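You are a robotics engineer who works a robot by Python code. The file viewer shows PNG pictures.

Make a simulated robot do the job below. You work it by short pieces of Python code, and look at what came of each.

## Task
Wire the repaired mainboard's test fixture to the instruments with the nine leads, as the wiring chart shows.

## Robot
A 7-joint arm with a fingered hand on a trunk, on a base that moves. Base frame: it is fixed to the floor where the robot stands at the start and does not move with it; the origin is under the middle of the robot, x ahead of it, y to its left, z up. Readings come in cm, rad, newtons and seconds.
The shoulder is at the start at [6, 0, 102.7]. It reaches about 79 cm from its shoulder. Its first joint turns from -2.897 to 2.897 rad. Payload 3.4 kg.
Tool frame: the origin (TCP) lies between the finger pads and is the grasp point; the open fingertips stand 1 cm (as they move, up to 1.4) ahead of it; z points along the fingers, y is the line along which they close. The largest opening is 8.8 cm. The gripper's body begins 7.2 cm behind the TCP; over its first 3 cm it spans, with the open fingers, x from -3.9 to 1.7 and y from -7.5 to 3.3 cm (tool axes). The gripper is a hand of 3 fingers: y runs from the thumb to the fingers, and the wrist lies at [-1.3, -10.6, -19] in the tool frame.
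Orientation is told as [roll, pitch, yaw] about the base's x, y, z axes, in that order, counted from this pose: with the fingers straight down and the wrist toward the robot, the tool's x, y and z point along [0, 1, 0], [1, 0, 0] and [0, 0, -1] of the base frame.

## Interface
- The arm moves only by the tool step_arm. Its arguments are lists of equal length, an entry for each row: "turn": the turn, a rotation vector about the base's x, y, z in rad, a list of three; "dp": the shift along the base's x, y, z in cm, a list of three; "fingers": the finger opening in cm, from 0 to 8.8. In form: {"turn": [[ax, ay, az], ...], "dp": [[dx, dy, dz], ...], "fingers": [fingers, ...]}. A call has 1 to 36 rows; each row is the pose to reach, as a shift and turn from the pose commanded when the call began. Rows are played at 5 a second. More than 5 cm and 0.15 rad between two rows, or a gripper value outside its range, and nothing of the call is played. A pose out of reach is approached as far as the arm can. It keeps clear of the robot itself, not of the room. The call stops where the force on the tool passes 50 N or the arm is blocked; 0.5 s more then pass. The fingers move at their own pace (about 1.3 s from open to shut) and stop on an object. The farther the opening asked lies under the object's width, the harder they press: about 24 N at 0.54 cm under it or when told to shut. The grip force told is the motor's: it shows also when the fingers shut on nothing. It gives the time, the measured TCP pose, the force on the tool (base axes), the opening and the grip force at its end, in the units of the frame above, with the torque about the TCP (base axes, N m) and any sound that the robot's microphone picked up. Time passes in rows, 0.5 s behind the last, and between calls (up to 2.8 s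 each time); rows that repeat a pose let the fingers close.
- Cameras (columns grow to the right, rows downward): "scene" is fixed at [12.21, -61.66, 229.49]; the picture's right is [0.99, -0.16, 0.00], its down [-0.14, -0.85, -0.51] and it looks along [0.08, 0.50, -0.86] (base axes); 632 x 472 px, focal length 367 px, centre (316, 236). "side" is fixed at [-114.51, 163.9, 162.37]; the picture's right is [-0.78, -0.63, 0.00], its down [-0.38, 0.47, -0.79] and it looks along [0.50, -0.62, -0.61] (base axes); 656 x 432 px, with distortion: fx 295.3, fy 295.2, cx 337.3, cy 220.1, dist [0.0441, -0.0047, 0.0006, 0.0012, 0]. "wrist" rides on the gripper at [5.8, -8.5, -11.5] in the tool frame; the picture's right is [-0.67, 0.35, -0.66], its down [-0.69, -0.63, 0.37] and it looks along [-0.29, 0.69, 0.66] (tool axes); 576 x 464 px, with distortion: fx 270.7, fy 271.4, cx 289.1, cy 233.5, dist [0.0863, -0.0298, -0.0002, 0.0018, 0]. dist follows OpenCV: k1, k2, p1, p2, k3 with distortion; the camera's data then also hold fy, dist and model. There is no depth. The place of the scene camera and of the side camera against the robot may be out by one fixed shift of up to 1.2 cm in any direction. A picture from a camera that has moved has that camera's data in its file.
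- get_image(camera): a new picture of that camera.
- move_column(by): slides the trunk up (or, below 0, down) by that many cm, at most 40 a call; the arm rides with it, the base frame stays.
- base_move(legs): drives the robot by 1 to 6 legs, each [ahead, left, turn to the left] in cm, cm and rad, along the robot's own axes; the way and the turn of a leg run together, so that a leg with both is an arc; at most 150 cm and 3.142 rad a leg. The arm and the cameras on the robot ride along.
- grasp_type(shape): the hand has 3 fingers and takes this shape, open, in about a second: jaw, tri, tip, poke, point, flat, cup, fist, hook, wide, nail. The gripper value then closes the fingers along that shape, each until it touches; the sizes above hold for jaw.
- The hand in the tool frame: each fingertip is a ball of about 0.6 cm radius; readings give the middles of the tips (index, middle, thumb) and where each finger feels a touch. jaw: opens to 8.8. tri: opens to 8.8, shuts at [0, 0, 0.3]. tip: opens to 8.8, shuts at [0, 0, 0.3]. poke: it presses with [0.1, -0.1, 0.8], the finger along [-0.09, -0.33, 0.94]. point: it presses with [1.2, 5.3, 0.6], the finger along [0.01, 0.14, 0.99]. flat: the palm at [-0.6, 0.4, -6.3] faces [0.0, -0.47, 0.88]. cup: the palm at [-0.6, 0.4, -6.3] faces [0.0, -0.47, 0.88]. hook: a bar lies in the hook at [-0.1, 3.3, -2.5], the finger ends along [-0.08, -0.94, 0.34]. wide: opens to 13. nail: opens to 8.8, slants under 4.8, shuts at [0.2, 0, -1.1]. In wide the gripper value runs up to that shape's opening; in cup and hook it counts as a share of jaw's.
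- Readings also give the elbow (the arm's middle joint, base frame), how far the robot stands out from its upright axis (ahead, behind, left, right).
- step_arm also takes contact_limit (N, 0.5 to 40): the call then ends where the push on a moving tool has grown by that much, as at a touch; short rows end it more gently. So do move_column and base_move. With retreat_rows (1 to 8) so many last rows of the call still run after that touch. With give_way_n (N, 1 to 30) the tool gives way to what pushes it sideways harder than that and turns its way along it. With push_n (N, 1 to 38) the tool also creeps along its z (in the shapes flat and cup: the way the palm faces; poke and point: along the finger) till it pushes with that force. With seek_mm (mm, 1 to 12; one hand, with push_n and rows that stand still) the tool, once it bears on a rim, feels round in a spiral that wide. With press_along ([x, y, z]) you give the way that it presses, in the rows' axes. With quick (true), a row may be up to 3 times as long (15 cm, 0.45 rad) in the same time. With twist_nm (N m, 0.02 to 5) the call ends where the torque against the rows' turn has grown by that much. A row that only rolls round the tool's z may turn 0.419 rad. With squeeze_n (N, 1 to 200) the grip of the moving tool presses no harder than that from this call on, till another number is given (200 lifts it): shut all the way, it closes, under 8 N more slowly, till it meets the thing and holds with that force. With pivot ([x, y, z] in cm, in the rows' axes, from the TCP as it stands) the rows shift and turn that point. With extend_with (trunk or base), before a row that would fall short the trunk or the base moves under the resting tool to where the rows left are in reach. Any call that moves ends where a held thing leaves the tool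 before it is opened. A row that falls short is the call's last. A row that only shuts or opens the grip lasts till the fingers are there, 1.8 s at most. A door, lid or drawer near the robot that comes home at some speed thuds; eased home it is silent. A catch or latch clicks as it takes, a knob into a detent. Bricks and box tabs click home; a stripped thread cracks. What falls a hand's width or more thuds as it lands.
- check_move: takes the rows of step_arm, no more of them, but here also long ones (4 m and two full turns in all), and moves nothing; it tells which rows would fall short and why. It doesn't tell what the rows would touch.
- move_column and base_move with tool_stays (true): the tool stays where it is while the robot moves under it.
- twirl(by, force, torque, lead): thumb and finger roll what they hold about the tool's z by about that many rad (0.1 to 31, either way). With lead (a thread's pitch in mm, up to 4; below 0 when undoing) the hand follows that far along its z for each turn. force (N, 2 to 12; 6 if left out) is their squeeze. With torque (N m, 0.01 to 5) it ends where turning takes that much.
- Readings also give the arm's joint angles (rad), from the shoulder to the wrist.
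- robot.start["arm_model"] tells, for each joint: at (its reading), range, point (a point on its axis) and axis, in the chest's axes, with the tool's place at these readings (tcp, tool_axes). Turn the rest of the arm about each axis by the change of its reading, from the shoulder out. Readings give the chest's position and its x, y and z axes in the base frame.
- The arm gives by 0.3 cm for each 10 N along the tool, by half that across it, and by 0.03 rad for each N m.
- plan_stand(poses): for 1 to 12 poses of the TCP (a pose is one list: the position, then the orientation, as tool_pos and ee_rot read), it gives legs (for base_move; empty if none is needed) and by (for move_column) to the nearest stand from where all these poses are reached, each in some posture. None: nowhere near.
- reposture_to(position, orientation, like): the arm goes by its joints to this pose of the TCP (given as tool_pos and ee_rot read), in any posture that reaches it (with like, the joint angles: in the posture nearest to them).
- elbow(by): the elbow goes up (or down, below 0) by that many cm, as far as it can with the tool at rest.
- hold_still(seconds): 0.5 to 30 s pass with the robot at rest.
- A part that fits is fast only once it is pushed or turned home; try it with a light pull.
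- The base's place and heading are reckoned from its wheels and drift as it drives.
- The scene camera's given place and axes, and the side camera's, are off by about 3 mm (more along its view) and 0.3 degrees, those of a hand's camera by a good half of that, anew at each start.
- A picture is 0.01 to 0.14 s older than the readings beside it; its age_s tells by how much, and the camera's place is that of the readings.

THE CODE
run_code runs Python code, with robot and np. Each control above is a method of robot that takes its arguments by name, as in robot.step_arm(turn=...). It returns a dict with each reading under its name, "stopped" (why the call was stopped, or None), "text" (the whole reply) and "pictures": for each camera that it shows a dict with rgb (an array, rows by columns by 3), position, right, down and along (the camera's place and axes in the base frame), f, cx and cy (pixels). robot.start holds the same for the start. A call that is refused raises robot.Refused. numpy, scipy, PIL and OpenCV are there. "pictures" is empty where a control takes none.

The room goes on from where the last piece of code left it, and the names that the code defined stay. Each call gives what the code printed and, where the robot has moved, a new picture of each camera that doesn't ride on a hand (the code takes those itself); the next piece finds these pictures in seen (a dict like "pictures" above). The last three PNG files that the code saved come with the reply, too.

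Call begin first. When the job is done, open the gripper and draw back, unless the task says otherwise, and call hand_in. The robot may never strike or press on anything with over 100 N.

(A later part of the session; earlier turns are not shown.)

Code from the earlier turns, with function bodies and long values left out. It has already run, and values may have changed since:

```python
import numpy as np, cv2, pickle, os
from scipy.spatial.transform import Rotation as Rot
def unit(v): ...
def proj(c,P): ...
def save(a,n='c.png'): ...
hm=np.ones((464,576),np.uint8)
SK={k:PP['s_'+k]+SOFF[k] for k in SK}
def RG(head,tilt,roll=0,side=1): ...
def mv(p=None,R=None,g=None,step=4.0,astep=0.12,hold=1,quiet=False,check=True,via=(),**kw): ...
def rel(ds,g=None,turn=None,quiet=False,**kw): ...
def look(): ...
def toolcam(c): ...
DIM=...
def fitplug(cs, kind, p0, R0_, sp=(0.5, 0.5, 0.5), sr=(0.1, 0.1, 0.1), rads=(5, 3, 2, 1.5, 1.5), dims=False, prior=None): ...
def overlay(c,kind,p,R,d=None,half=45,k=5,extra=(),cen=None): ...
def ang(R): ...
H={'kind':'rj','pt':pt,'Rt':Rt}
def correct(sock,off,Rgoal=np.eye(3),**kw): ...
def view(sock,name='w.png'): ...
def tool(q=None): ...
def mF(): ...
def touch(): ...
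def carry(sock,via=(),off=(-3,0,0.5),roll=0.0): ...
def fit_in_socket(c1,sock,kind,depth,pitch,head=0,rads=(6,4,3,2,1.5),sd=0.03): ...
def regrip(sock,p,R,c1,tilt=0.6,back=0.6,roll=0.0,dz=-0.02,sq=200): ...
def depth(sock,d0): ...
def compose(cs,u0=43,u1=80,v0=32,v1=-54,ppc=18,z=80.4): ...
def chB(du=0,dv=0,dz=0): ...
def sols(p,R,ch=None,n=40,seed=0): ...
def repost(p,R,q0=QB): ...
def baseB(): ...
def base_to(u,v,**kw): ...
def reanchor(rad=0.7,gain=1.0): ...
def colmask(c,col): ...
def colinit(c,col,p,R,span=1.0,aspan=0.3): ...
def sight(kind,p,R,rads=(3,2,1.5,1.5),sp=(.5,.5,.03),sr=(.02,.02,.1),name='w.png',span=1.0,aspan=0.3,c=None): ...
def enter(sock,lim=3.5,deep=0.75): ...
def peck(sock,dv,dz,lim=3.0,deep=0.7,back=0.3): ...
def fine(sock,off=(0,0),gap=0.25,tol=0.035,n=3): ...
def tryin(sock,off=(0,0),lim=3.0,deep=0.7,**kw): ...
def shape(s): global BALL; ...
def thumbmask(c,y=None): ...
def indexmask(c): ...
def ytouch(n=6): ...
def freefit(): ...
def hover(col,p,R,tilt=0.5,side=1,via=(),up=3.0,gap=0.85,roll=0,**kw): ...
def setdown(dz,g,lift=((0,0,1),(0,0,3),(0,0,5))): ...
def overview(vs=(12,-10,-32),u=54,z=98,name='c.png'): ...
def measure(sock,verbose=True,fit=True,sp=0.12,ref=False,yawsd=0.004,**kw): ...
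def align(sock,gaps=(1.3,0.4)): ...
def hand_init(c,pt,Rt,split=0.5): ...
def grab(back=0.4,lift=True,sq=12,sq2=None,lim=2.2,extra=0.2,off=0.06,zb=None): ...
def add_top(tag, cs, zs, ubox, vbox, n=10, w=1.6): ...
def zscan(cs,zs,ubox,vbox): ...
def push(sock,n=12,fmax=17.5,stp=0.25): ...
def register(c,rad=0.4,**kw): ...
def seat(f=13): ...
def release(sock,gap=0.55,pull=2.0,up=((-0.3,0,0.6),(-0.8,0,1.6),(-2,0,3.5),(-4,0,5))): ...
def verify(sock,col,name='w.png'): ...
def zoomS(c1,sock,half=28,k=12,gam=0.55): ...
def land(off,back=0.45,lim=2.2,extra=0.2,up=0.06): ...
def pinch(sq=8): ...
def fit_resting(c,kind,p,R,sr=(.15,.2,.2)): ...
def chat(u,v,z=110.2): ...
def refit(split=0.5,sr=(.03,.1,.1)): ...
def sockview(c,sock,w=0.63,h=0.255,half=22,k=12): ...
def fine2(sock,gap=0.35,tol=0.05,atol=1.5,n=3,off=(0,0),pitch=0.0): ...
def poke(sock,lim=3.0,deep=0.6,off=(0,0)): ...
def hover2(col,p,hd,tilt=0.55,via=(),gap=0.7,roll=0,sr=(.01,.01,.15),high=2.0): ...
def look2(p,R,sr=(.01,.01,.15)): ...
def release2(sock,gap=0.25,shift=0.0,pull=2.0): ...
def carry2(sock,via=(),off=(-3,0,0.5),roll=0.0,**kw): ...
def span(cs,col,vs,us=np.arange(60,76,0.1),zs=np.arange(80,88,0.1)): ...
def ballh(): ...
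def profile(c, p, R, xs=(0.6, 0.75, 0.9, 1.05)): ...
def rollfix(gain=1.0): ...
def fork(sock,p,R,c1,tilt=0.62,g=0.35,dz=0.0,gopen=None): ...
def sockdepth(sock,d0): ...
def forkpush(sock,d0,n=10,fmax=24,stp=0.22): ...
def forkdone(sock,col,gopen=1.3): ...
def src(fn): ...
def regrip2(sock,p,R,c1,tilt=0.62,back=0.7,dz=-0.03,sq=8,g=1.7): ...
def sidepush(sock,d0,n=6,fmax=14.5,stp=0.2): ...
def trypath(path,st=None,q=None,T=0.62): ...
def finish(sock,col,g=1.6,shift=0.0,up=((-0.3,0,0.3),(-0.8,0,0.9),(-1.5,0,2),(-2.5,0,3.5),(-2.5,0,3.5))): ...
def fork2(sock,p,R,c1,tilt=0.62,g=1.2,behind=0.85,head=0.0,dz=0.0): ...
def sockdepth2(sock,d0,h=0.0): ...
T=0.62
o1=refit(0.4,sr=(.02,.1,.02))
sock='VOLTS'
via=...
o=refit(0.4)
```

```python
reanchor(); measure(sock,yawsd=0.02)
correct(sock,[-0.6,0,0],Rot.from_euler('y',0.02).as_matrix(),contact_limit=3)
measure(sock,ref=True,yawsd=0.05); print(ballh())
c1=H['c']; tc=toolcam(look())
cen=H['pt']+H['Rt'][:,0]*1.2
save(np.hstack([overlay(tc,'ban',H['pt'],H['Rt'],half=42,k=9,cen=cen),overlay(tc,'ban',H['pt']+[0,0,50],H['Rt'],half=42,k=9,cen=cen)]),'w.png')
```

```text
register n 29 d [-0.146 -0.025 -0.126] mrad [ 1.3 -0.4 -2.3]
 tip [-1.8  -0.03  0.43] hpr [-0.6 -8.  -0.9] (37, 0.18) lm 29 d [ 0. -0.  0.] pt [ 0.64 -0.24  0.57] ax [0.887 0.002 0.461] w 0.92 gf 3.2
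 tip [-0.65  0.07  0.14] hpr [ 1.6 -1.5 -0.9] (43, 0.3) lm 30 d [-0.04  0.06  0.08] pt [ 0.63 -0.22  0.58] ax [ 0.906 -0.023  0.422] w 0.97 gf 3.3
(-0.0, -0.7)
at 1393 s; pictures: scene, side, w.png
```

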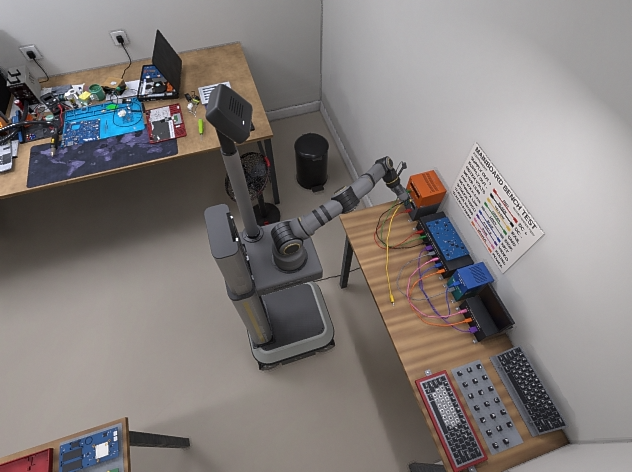

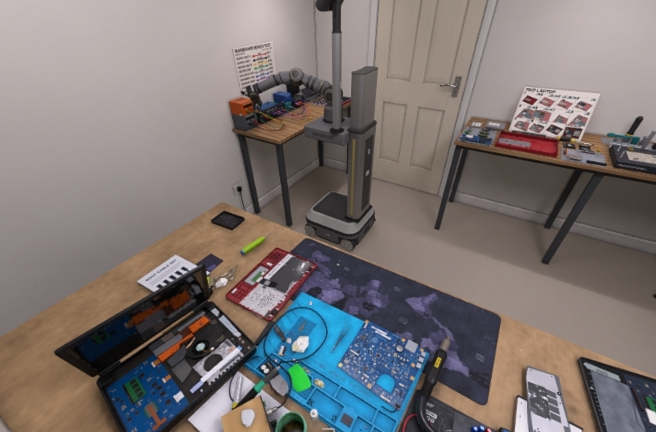

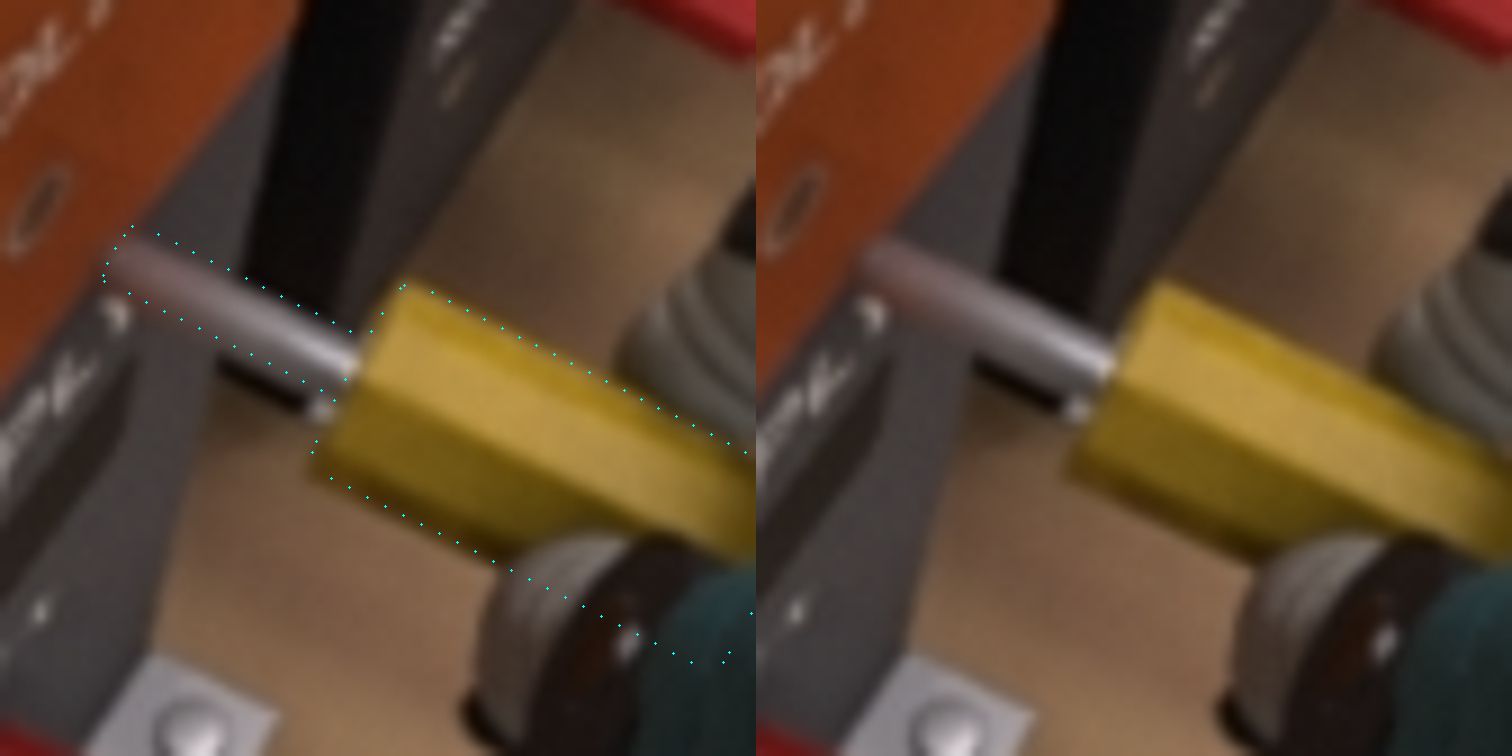

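```python
def pinstrip(tc,pt,Rt,kind='ban',half=0.7,k=160):
    L=DIM[kind][0]/2; a=Rt[:,0]; cam=tc['position'] if 'position' in tc else tc['pos']
    xs=np.arange(L+DIM[kind][3]+0.6,L-1.2,-1/k); ys=np.arange(half,-half,-1/k)
    los=unit(pt+a*(L+1)-np.array(cam)); n=unit(np.cross(a,los)); n=n*np.sign(n[1])
    P=pt+xs[None,:,None]*a+ys[:,None,None]*n
    uv=np.asarray(proj(tc,P.reshape(-1,3)))[:,:2].reshape(len(ys),len(xs),2).astype(np.float32)
    im=cv2.remap(tc['rgb'],uv[...,0],uv[...,1],cv2.INTER_CUBIC)
    im=(255*(im/255.)**0.7).astype(np.uint8).copy()
    for y in(-0.195,0,0.195):
        for x in range(0,im.shape[1],16): cv2.circle(im,(x,int((half-y)*k)),1,(0,255,255),-1)
    for x in(0.6,0.6+DIM[kind][3]):
        for y in range(0,im.shape[0],12): cv2.circle(im,(int(x*k),y),1,(0,255,0),-1)
    return im,n
im,n=pinstrip(tc,H['pt'],H['Rt']); print(n, c1['TR']@n); save(cv2.resize(im,None,fx=2,fy=2),'w.png')
```

```text
[ 0.241  0.848 -0.472] [ 0.01  -0.847  0.531]
at 1393 s; pictures: w.png
```

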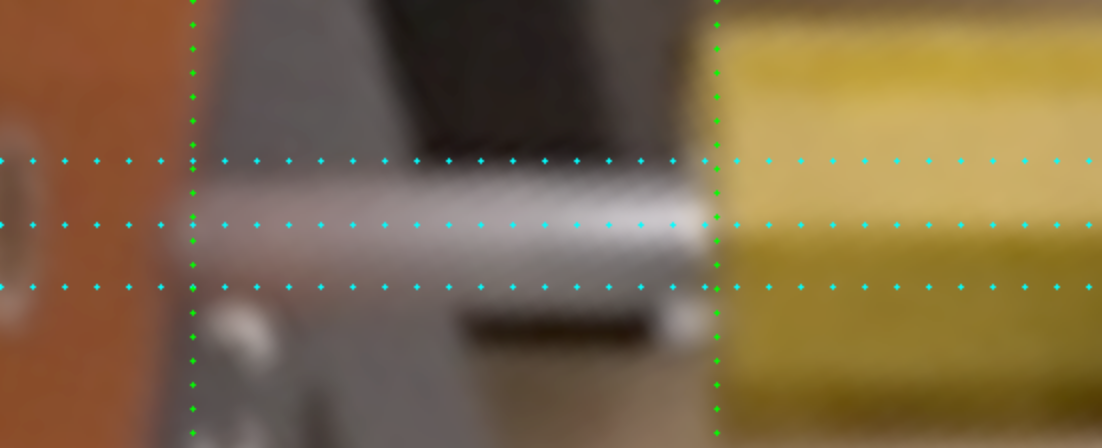

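```python
off=(-0.035,0.025)
correct(sock,[-0.35,off[0],off[1]],Rot.from_euler('y',0.02).as_matrix(),contact_limit=3); measure(sock)
fine2(sock,gap=0.3,pitch=0.5,tol=0.04,atol=2.0,off=off)
im0,n=pinstrip(toolcam(look()),H['pt'],H['Rt'])
dep=poke(sock,lim=2.5,deep=0.7,off=off); print(dep,ballh())
im,n=pinstrip(toolcam(look()),H['pt'],H['Rt']); save(np.vstack([im0,im]),'v.png')
```

```text
tip [-0.33 -0.03  0.04] hpr [-0.2  0.9 -0.8] (44, 0.29) lm 26 d [0.01 0.02 0.15] pt [ 0.61 -0.21  0.58] ax [ 0.908 -0.023  0.419] w 0.97 gf 3.1
 B [73.85 19.37 93.46] F [-3.   0.6  0.1] T [0.   0.   0.02] w 0.81 gf 5.1 q [-0.16  1.25  0.71  0.72  1.71 -1.49 -0.66] | touch: [[0.08, 0.48, 0.44], -, [0.08, -0.76, 0.39]] ; stopped in row 10: the force on the tool changed by as much as was asked; the commanded pose now lies on the row's line, as far along as the tool got
 tip [ 0.45 -0.08 -0.01] hpr [-0.1  0.6 -0.8] (48, 0.41) lm 25 d [0.09 0.   0.1 ] pt [ 0.57 -0.2   0.63] ax [ 0.91  -0.023  0.414] w 0.81 gf 5.1
0.44560855031942026 (0.08, -0.66)
at 1397 s; pictures: scene, side, w.png, z.png, v.png
```

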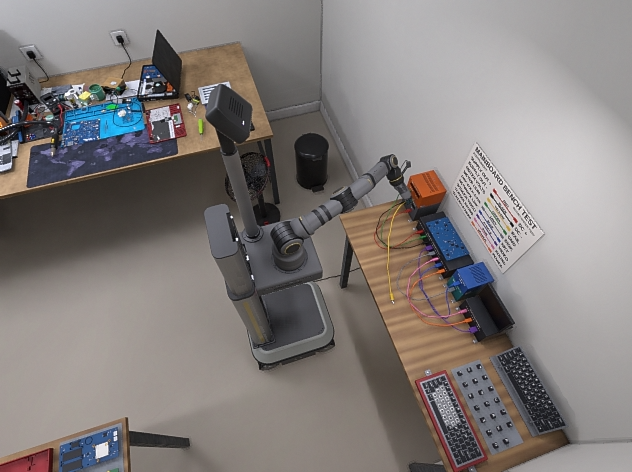

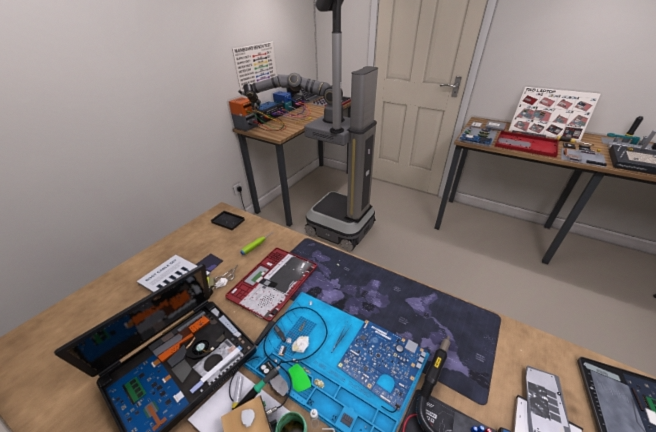

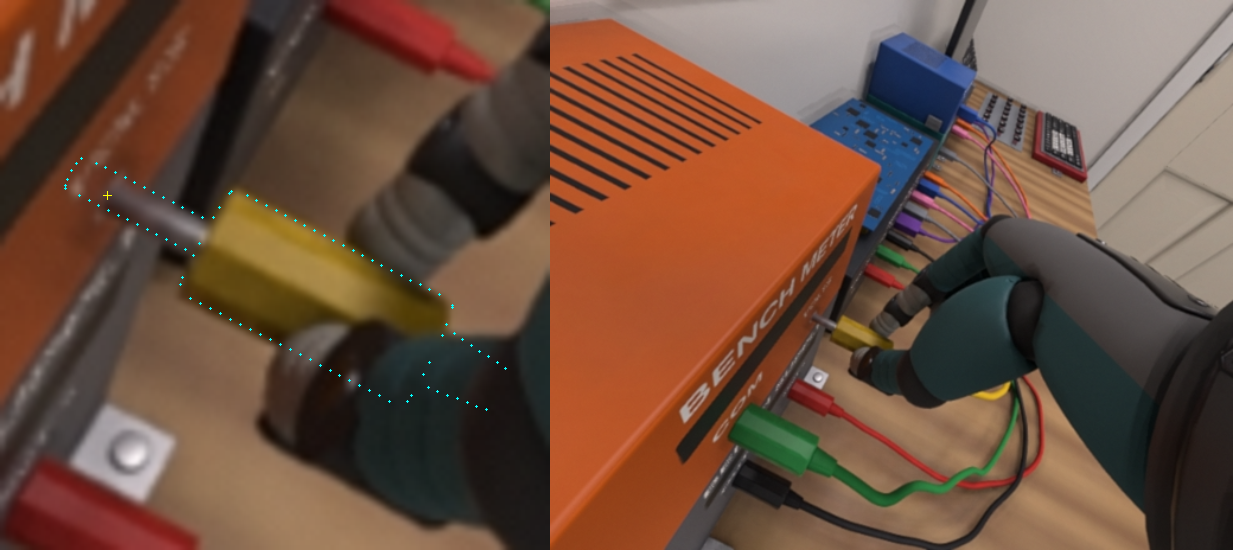

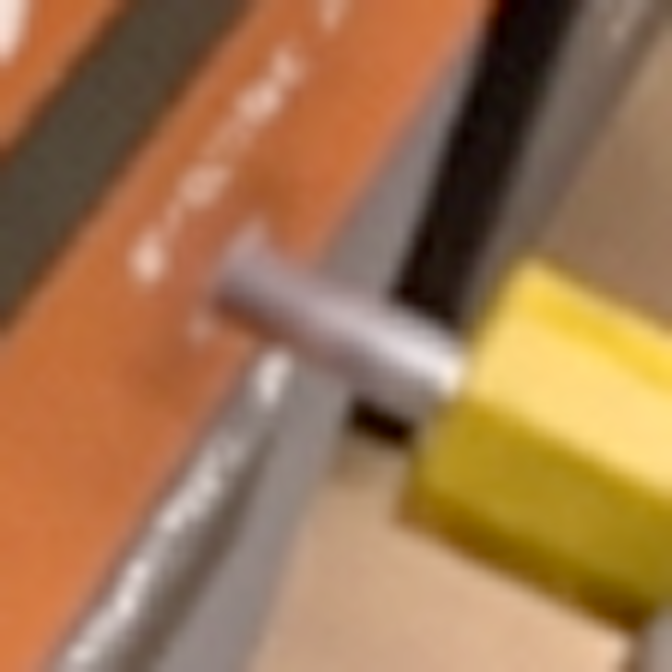

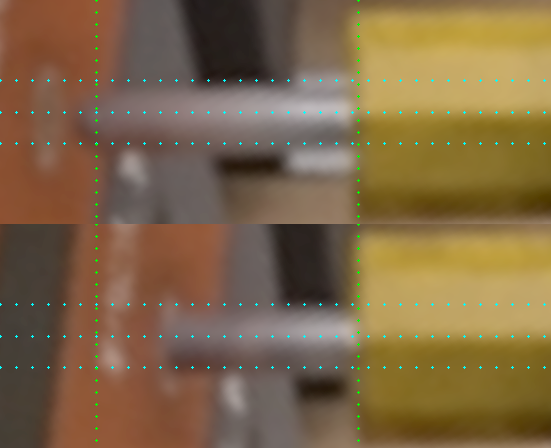

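```python
rel([[0,0.03,-0.03]]*4,g=0.0,squeeze_n=14)
rel([[0.1,0.0,0]]+[[0.2,0.0,0]]*3,contact_limit=8); d0=sockdepth(sock,0.5)
rel([[0.1,0.0,0]]+[[0.2,0.0,0]]*3,contact_limit=8,squeeze_n=18); d0=sockdepth(sock,d0+0.1)
c1=H['c']; print((c1['TP']+np.array(c1['tips'])@c1['TR'].T)[[0,2]].round(2))
save(np.hstack([overlay(H['c'],H['kind'],H['p'],H['R'],half=55),cv2.resize(H['c']['rgb'],(683,550))]),'w.png')
```

```text
B [73.98 19.47 93.41] F [-2.2  0.6  0.5] T [ 0.01 -0.01  0.  ] w 0.78 gf 6.8 q [-0.16  1.25  0.71  0.72  1.71 -1.49 -0.66] | mean force: [-1.38, -0.42, -0.4] ; touch: [[-0.04, 0.51, 0.4], -, [0.13, -0.84, 0.43]]
 B [74.15 19.48 93.44] F [ 0.6 -0.3  1.8] T [0.   0.01 0.02] w 0.74 gf 7.9 q [-0.17  1.26  0.7   0.69  1.7  -1.5  -0.68] | mean force: [-2.96, -1.05, -0.18] ; touch: [[0.09, 0.44, 0.4], -, [-0.06, -0.71, 0.34]]
 depth 0.66 p [74.93 19.6  93.18] hpr [ 0.  -0.3 -0.1] (35, 0.29)
 B [74.23 19.34 93.58] F [-2.6 -0.5  1. ] T [ 0.02 -0.    0.07] w 0.7 gf 17.7 q [-0.18  1.27  0.7   0.67  1.7  -1.5  -0.69] | mean force: [-3.44, -0.23, 0.95] ; touch: [[0.05, 0.55, 0.36], -, [0.01, -0.63, 0.33]]
 depth 0.67 p [74.95 19.64 93.18] hpr [-0.7 -0.2 -0.1] (32, 0.28)
[[74.48 18.58 93.28]
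 [74.56 20.38 93.37]]
at 1402 s; pictures: scene, side, w.png
```

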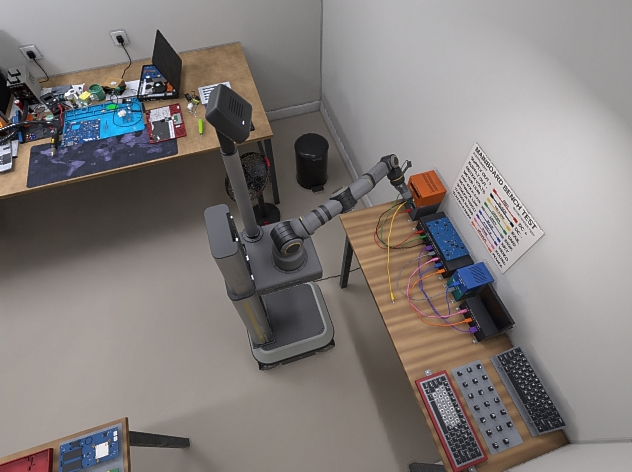

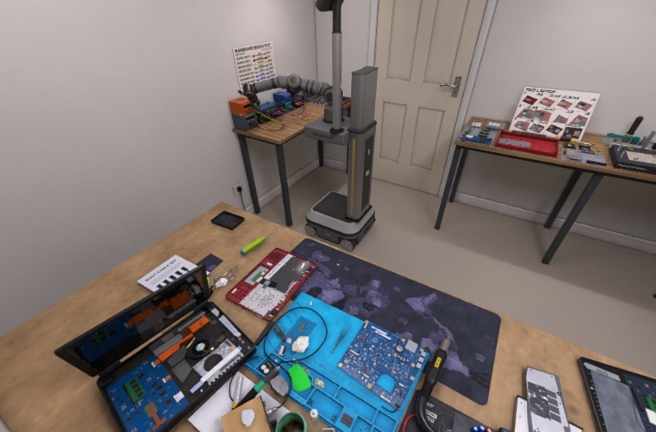

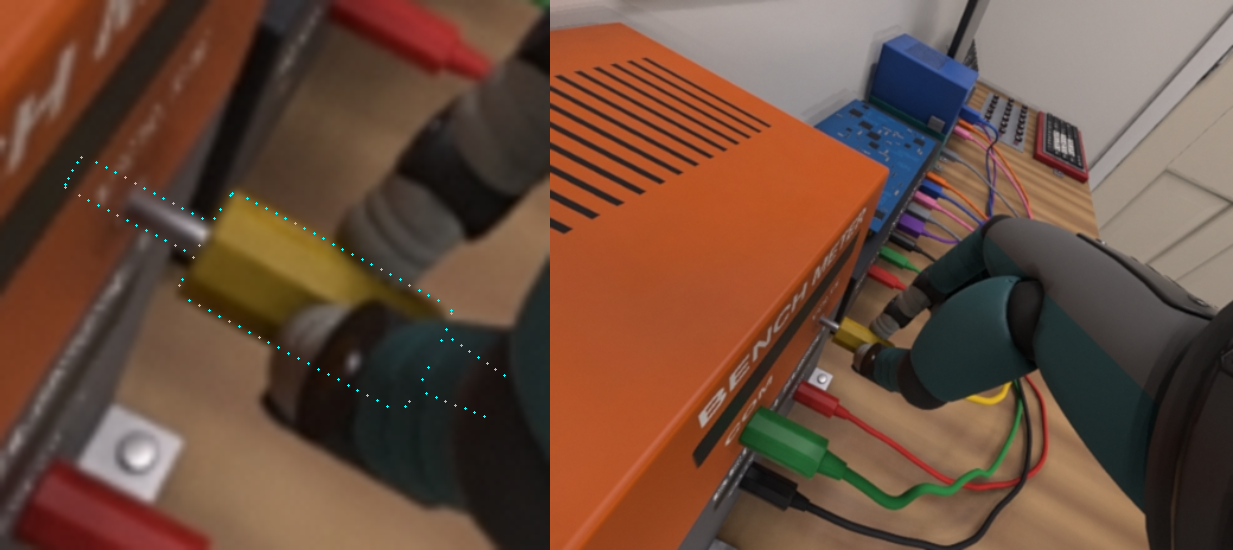

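```python
rel([[-0.1,0,0],[-0.15,0,0],[-0.15,0,0],[-0.15,0,0]],g=2.0)
d0,h0=sockdepth2(sock,0.67,0)
rel([[-0.3,0,0.4],[-0.8,0,1.2],[-1.5,0,2.2],[-1.5,0,2.2]],turn=[[0,-0.03,0],[0,-0.08,0],[0,-0.15,0],[0,-0.18,0]],contact_limit=4)
d0,h0=sockdepth2(sock,d0,h0)
base_to(13,8,tool_stays=True); reanchor()
d0,h0=sockdepth2(sock,d0,h0); print(np.degrees(np.arccos(-tool()[1][2,2])))
save(np.hstack([overlay(H['c'],H['kind'],H['p'],H['R'],half=55),cv2.resize(H['c']['rgb'],(683,550))]),'w.png')
```

```text
B [74.3  19.39 93.42] F [-0.4  0.1 -0.4] T [ 0.02 -0.    0.02] w 1.92 gf 0.1 q [-0.17  1.27  0.7   0.68  1.7  -1.5  -0.69] | mean force: [-0.04, -0.02, 0.12]
 depth 0.66 p [74.94 19.64 93.22] hpr [-0.8  0.7 -0.1] (39, 0.25)
 B [72.69 19.45 95.64] F [-0.3 -0.8  0.2] T [0.01 0.05 0.01] w 1.93 gf 0.1 q [-0.07  1.06  0.7   1.11  1.64 -1.4  -0.36] | 
 depth 0.57 p [74.85 19.69 93.34] hpr [-2.1  3.4 -0.1] (55, 0.25)
 B [72.73 19.42 95.63] F [0.3 0.2 0.4] T [-0.01  0.02 -0.01] w 1.93 gf 0.1 q [ 0.01  0.89  0.73  1.45  1.67 -1.39 -0.18] | 
 base (array([13.273,  8.132]), np.float64(0.0023970712838938257))
register n 30 d [-0.029 -0.061  0.079] mrad [ 1.2  1.  -1.4]
 depth 0.58 p [74.86 19.68 93.34] hpr [-1.9  3.4 -0.1] (54, 0.21)
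34.0340747943379
at 1407 s; pictures: scene, side, w.png
```

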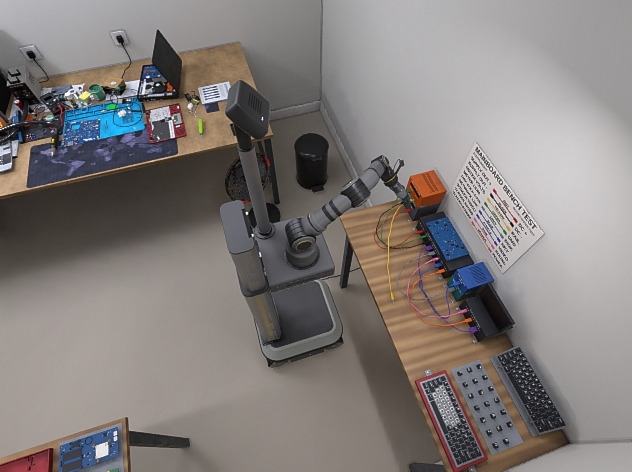

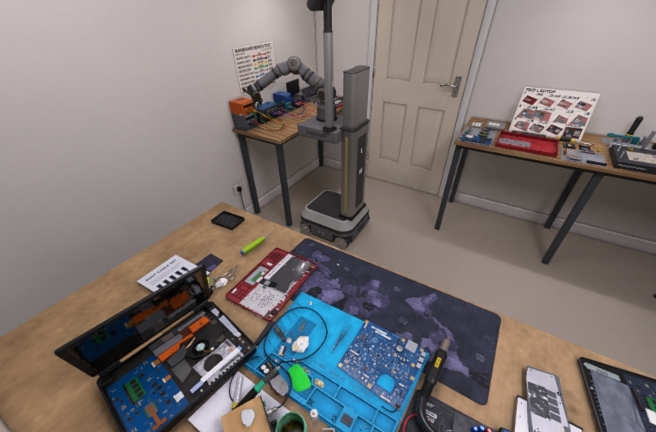

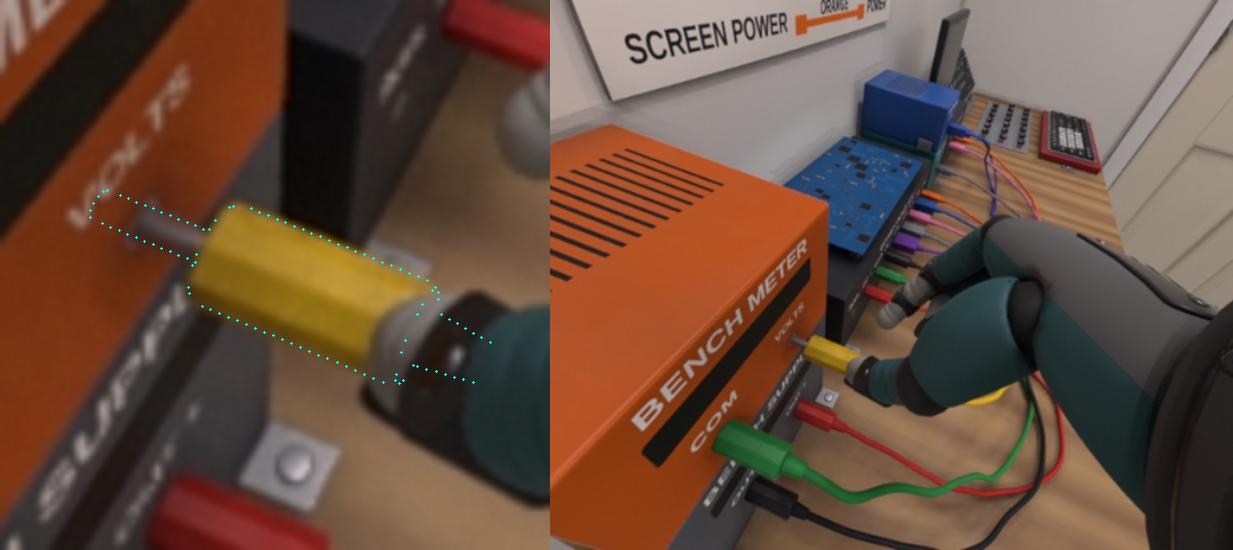

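```python
cV1=H['c']
mv(np.array([70,14.5,96.5]),RG(np.radians(45),0.62),hold=3,via=[(np.array([71,18,97.0]),RG(0.2,0.62))])
cV2=register(look())[0]; cV2['pmask']=hm
def fit_socket_multi(cs,sock,kind,depth,pitch=0,head=0,rads=(5,3,2,1.5),sd=0.03):
    R=Rot.from_euler('ZYX',[head,pitch,0]).as_matrix(); L=DIM[kind][0]/2+DIM[kind][3]
    p=SK[sock]+R[:,0]*(depth-L)
    def prior(p,R):
        t=(77.3-p[0])/R[0,0]; return ((p+R[:,0]*t)-SK[sock])[1:]/sd
    p,R,d,q=fitplug(cs,kind,p,R,sp=(.5,.5,.5),sr=(.02,.2,.2),rads=rads,prior=prior)
    print(' depth',round((p+R[:,0]*L)[0]-77.3,2),'p',p.round(2),'hpr',np.degrees(ang(R)).round(1),q)
    return p,R
p,R=fit_socket_multi([cV1,cV2],sock,'ban',0.62)
save(np.hstack([overlay(cc,'ban',p,R,half=45,k=6) for cc in(cV1,cV2)]),'w.png')
```

```text
B [69.93 14.53 96.44] F [-0.4 -0.4 -1. ] T [-0.03 -0.02 -0.02] w 1.93 gf 0.0 q [ 0.52  0.47  0.75  2.08  1.12 -0.48 -0.26] | mean force: [0.05, 0.52, 0.04]
register n 21 d [ 0.041 -0.136 -0.017] mrad [1.2 1.3 1.2]
 depth 0.69 p [74.97 19.51 93.04] hpr [ 2.2 -3.9 -0.1] (127, 0.45)
at 1409 s; pictures: scene, side, w.png
```

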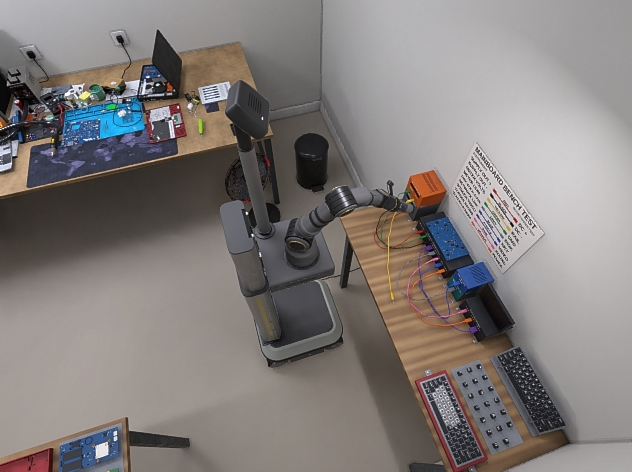

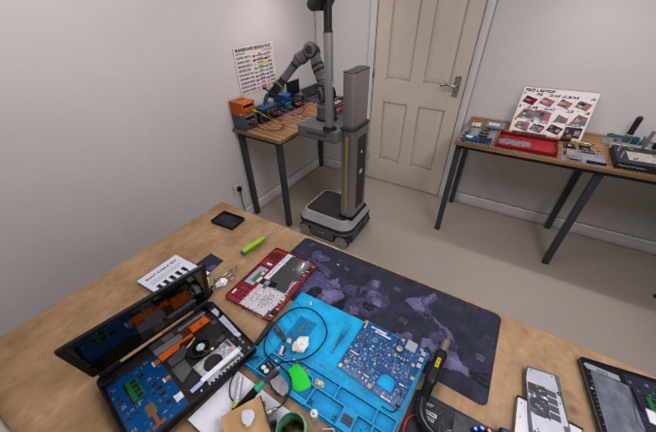

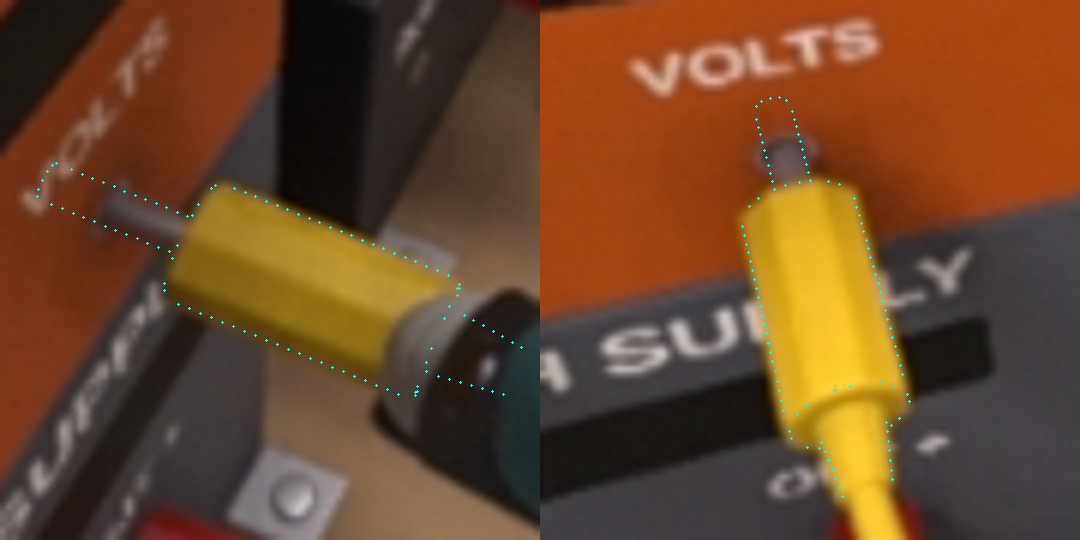

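```python
pY,RY=p.copy(),R.copy()
mv(np.array([73.0,19.5,95.2]),RG(0,0.62),hold=2,via=[(np.array([71,18,97.0]),RG(0.2,0.62))])
c1=register(look())[0]
_=regrip2(sock,pY,RY,c1,tilt=0.62,back=0.75,dz=-0.02,g=1.9)
```

```text
B [73.07 19.38 95.29] F [ 0.1 -0.   0.6] T [-0.01  0.    0.  ] w 1.93 gf 0.0 q [ 0.    0.88  0.71  1.47  1.64 -1.36 -0.16] | mean force: [0.54, -0.25, 0.07]
register n 29 d [-0.018  0.07   0.036] mrad [ 3.2 -0.6  0.1]
 B [74.   19.49 93.22] F [ 0.6  0.2 -0.3] T [-0.06 -0.02 -0.01] w 1.84 gf 0.1 q [-0.03  0.96  0.68  1.41  1.62 -1.35 -0.14] | 
 regrip residual [-0.05 -0.03 -0.03]
 depth 0.66 p [74.94 19.55 93.12] hpr [ 1.3 -1.9 -0.1] (60, 0.37)
 tips [[74.18 17.9  92.72]
 [74.11 21.03 92.86]] want [74.19 19.53 93.09]
at 1413 s; pictures: scene, side, w.png
```

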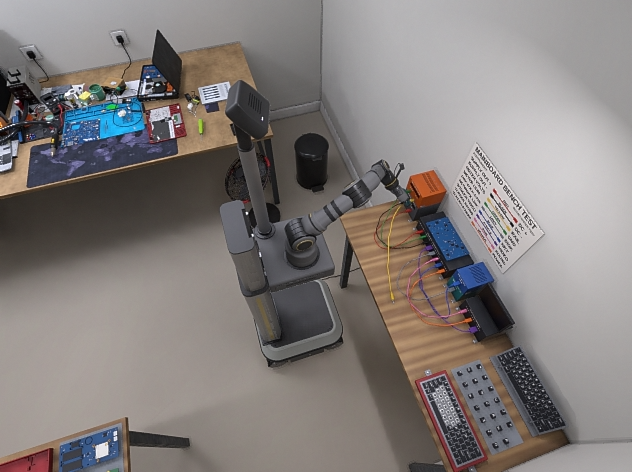

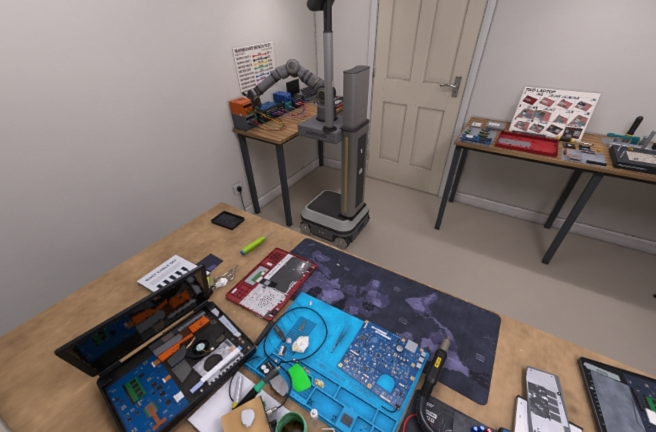

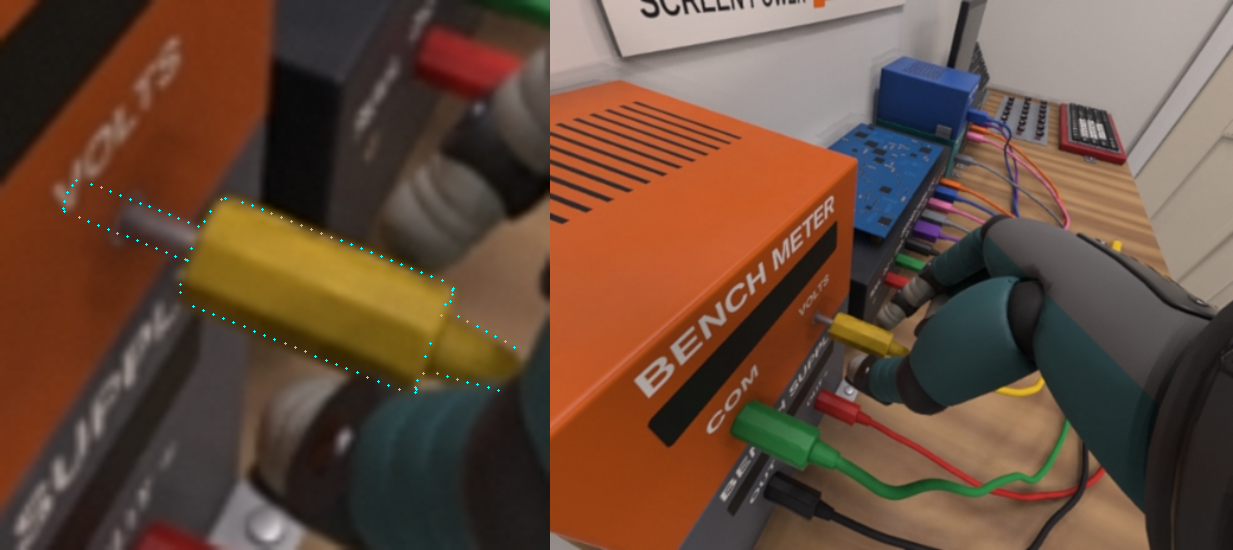

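```python
rel([[0,0.02,0.13]]*2,quiet=True)
rel([[0,0,0]]*4,g=0.0,squeeze_n=10)
rel([[0.03,0.04,0.06],[0.06,0.08,0.13],[0.06,0.08,0.13],[0.06,0.08,0.13]],squeeze_n=16); d0=sockdepth(sock,0.66)
rel([[0,0,0]]*3,g=0.0,squeeze_n=200,quiet=True)
sn,d0=sidepush(sock,d0,n=9)
```

```text
B [73.93 19.44 93.19] F [ 0.3 -0.5  0.8] T [-0.03  0.03 -0.01] w 0.88 gf 9.7 q [-0.03  0.96  0.68  1.41  1.62 -1.35 -0.14] | mean force: [0.36, -0.03, 0.32] ; touch: [[0.2, 0.59, 0.34], -, [0.01, -0.64, 0.21]]
 B [73.92 19.46 93.38] F [ 0.2 -0.8 -0.4] T [ 0.02  0.05 -0.01] w 0.75 gf 16.1 q [-0.03  0.96  0.68  1.41  1.62 -1.35 -0.14] | mean force: [0.26, -0.73, -0.7] ; touch: [[0.14, 0.63, 0.36], -, [0.01, -0.67, 0.26]]
 depth 0.68 p [74.95 19.61 93.22] hpr [-0.5  0.5 -0.1] (54, 0.34)
 F [-2.4 -1.7 -0.5] [[0.15, 0.64, 0.22], None, [0.02, -0.59, 0.26]] 0.65 24.5 None  depth 0.73 p [75.   19.56 93.21] hpr [ 1.   0.4 -0.1] (60, 0.43)
 F [-3.1 -0.6 -0.9] [[0.1, 0.67, 0.37], None, [0.01, -0.59, 0.2]] 0.65 24.1 None  depth 0.94 p [75.22 19.53 93.22] hpr [ 1.8  0.6 -0.1] (53, 0.38)
 F [-5.7 -0.9 -0.3] [[0.08, 0.66, 0.17], None, [0.0, -0.61, 0.2]] 0.68 24.7 None  depth 0.96 p [75.23 19.54 93.24] hpr [ 1.4  1.2 -0.1] (48, 0.35)
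 F [-7.3 -1.4  0.1] [[0.1, 0.69, 0.26], None, [0.01, -0.64, 0.25]] 0.69 23.9 None  depth 1.07 p [75.34 19.57 93.26] hpr [ 0.7  1.7 -0.1] (48, 0.36)
 F [-10.2   0.2  -0.3] [[0.16, 0.7, 0.31], None, [0.0, -0.61, 0.14]] 0.68 24.2 None  depth 1.17 p [75.45 19.52 93.17] hpr [ 2.3 -1.  -0.1] (51, 0.36)
 F [-9.2 -0.9 -0.6] [[0.17, 0.64, 0.31], None, [0.04, -0.54, 0.15]] 0.68 24.3 None  depth 1.11 p [75.39 19.58 93.23] hpr [ 0.8  1.2 -0. ] (31, 0.26)
 F [-8.9 -0.1 -1. ] [[0.17, 0.7, 0.34], None, [-0.04, -0.57, 0.23]] 0.68 23.9 snap  depth 1.61 p [75.88 19.57 93.22] hpr [ 1.1  1.  -0.1] (42, 0.33)
[[75.31 18.68 93.17]
 [75.2  20.55 93.2 ]]
at 1425 s; pictures: scene, side, w.png
```

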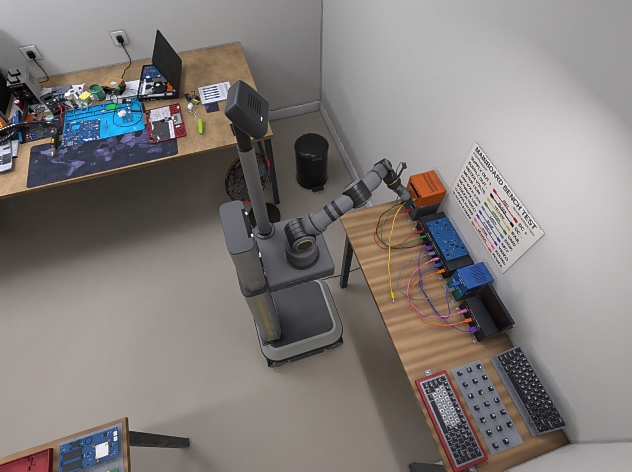

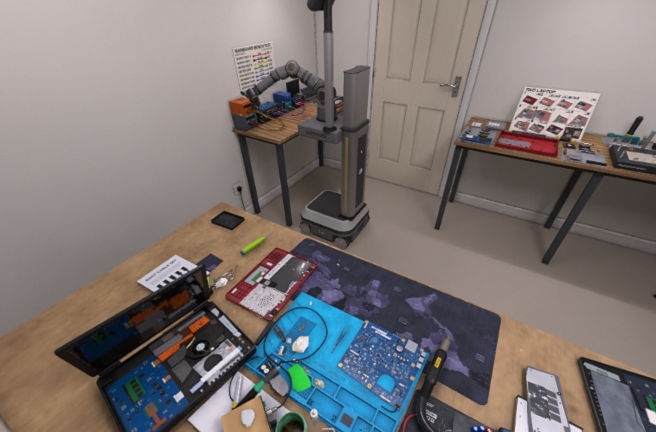

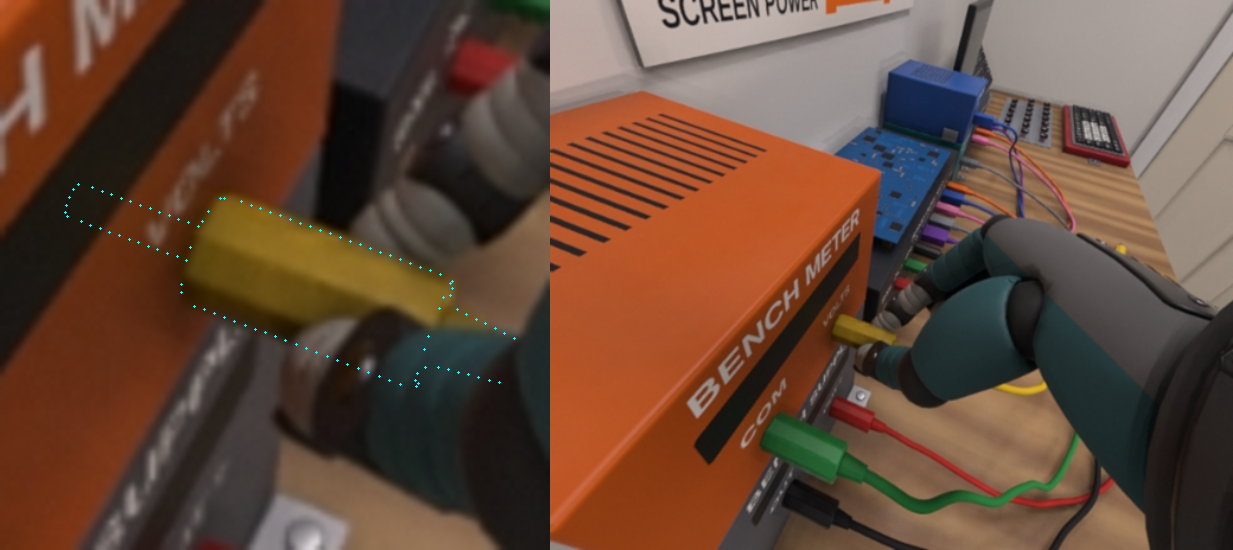

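```python
finish(sock,'yellow',g=2.0)
```

```text
seat [-10.7  -0.2  -0.5]
 seat [-14.7  -1.1  -0.5]
 depth 1.62 p [75.9  19.6  93.23] hpr [-0.1  1.6 -0.1] (41, 0.35)
pull test [ 3.1  0.4 -1.1] None
 depth 1.64 p [75.92 19.59 93.19] hpr [ 0.5 -0.3 -0.1] (46, 0.41)
 B [74.76 19.59 93.34] F [0.2 0.1 0. ] T [0.   0.03 0.  ] w 1.92 gf 0.1 q [-0.03  0.97  0.67  1.37  1.62 -1.34 -0.17] | mean force: [0.15, 0.05, -0.05]
 B [72.19 19.59 96.88] F [-0.4  0.3 -0.9] T [-0.02  0.    0.02] w 1.92 gf 0.0 q [ 0.01  0.84  0.72  1.5   1.68 -1.37 -0.16] | 
register n 29 d [ 0.064 -0.072 -0.104] mrad [ 2.4  1.1 -1.8]
 gap to the front 0.0 (49, 0.27)
at 1434 s; pictures: scene, side, w.png
```

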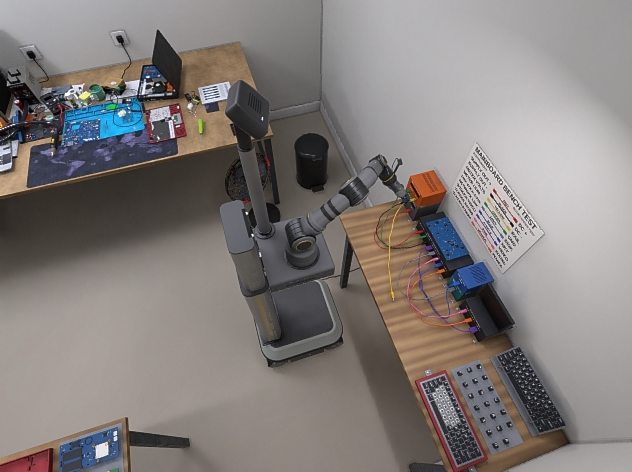

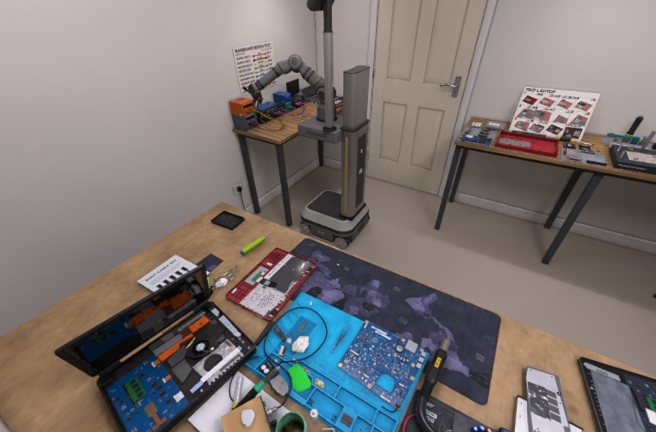

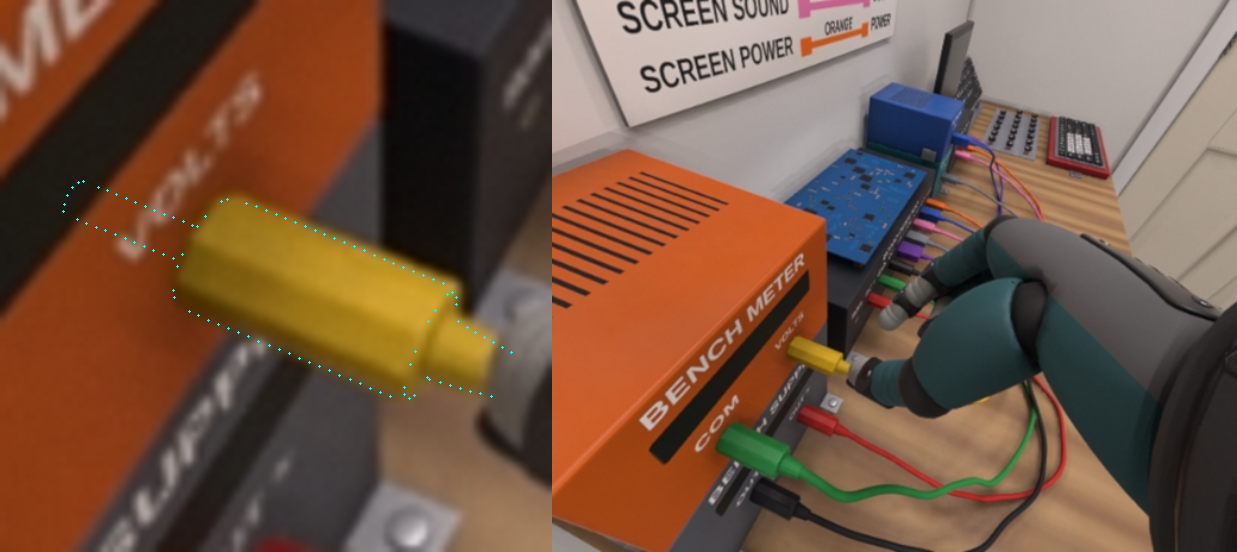

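```python
mv(np.array([62,8,100.0]),RG(0,0.62),via=[(np.array([69,18,100.5]),RG(0,0.62))],hold=1)
base_to(17,0,tool_stays=True)
mv(np.array([60,2,97.0]),RG(-0.1,0.62),hold=3); reanchor()
cY=look(); save(cv2.resize(cY['rgb'],None,fx=1.5,fy=1.5),'v.png')
T=0.66
mv(np.array([52,-14,85.5]),RG(np.radians(-90),T),g=2.0,via=[(np.array(P,float),RG(np.radians(h),T)) for P,h in [((57,-5,93),-45),((54,-11,89),-72)]],hold=3)
c=look(); save(cv2.resize(c['rgb'],None,fx=2,fy=2),'w.png')
```

```text
B [ 61.91   7.93 100.01] F [-0.7  0.1 -0.5] T [ 0.01 -0.    0.  ] w 1.92 gf 0.0 q [ 0.46  0.26  0.84  2.18  1.79 -1.03 -0.1 ] | 
 B [ 61.97   7.89 100.11] F [-0.8  0.2 -0.3] T [-0.   -0.01  0.  ] w 1.92 gf 0.1 q [ 0.26  0.31  0.93  2.17  1.9  -1.24  0.02] | 
 base (array([17.331, -0.075]), np.float64(0.0005271090413582757))
 B [59.95  1.99 96.95] F [-0.3 -0.2  0.4] T [0.02 0.02 0.  ] w 1.92 gf 0.1 q [ 0.33  0.27  0.86  2.32  1.85 -1.15  0.14] | mean force: [-0.14, -0.68, -0.61]
register n 24 d [ 0.085 -0.061  0.033] mrad [ 1.9  1.8 -1.4]
 B [ 52.02 -14.06  85.5 ] F [ 0.8  1.4 -0.8] T [-0.03  0.01  0.01] w 1.92 gf 0.0 q [ 0.43  0.88  0.47  1.81  2.3  -1.48  0.78] | mean force: [-0.1, -0.28, 0.01]
at 1443 s; pictures: scene, side, v.png, w.png
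```

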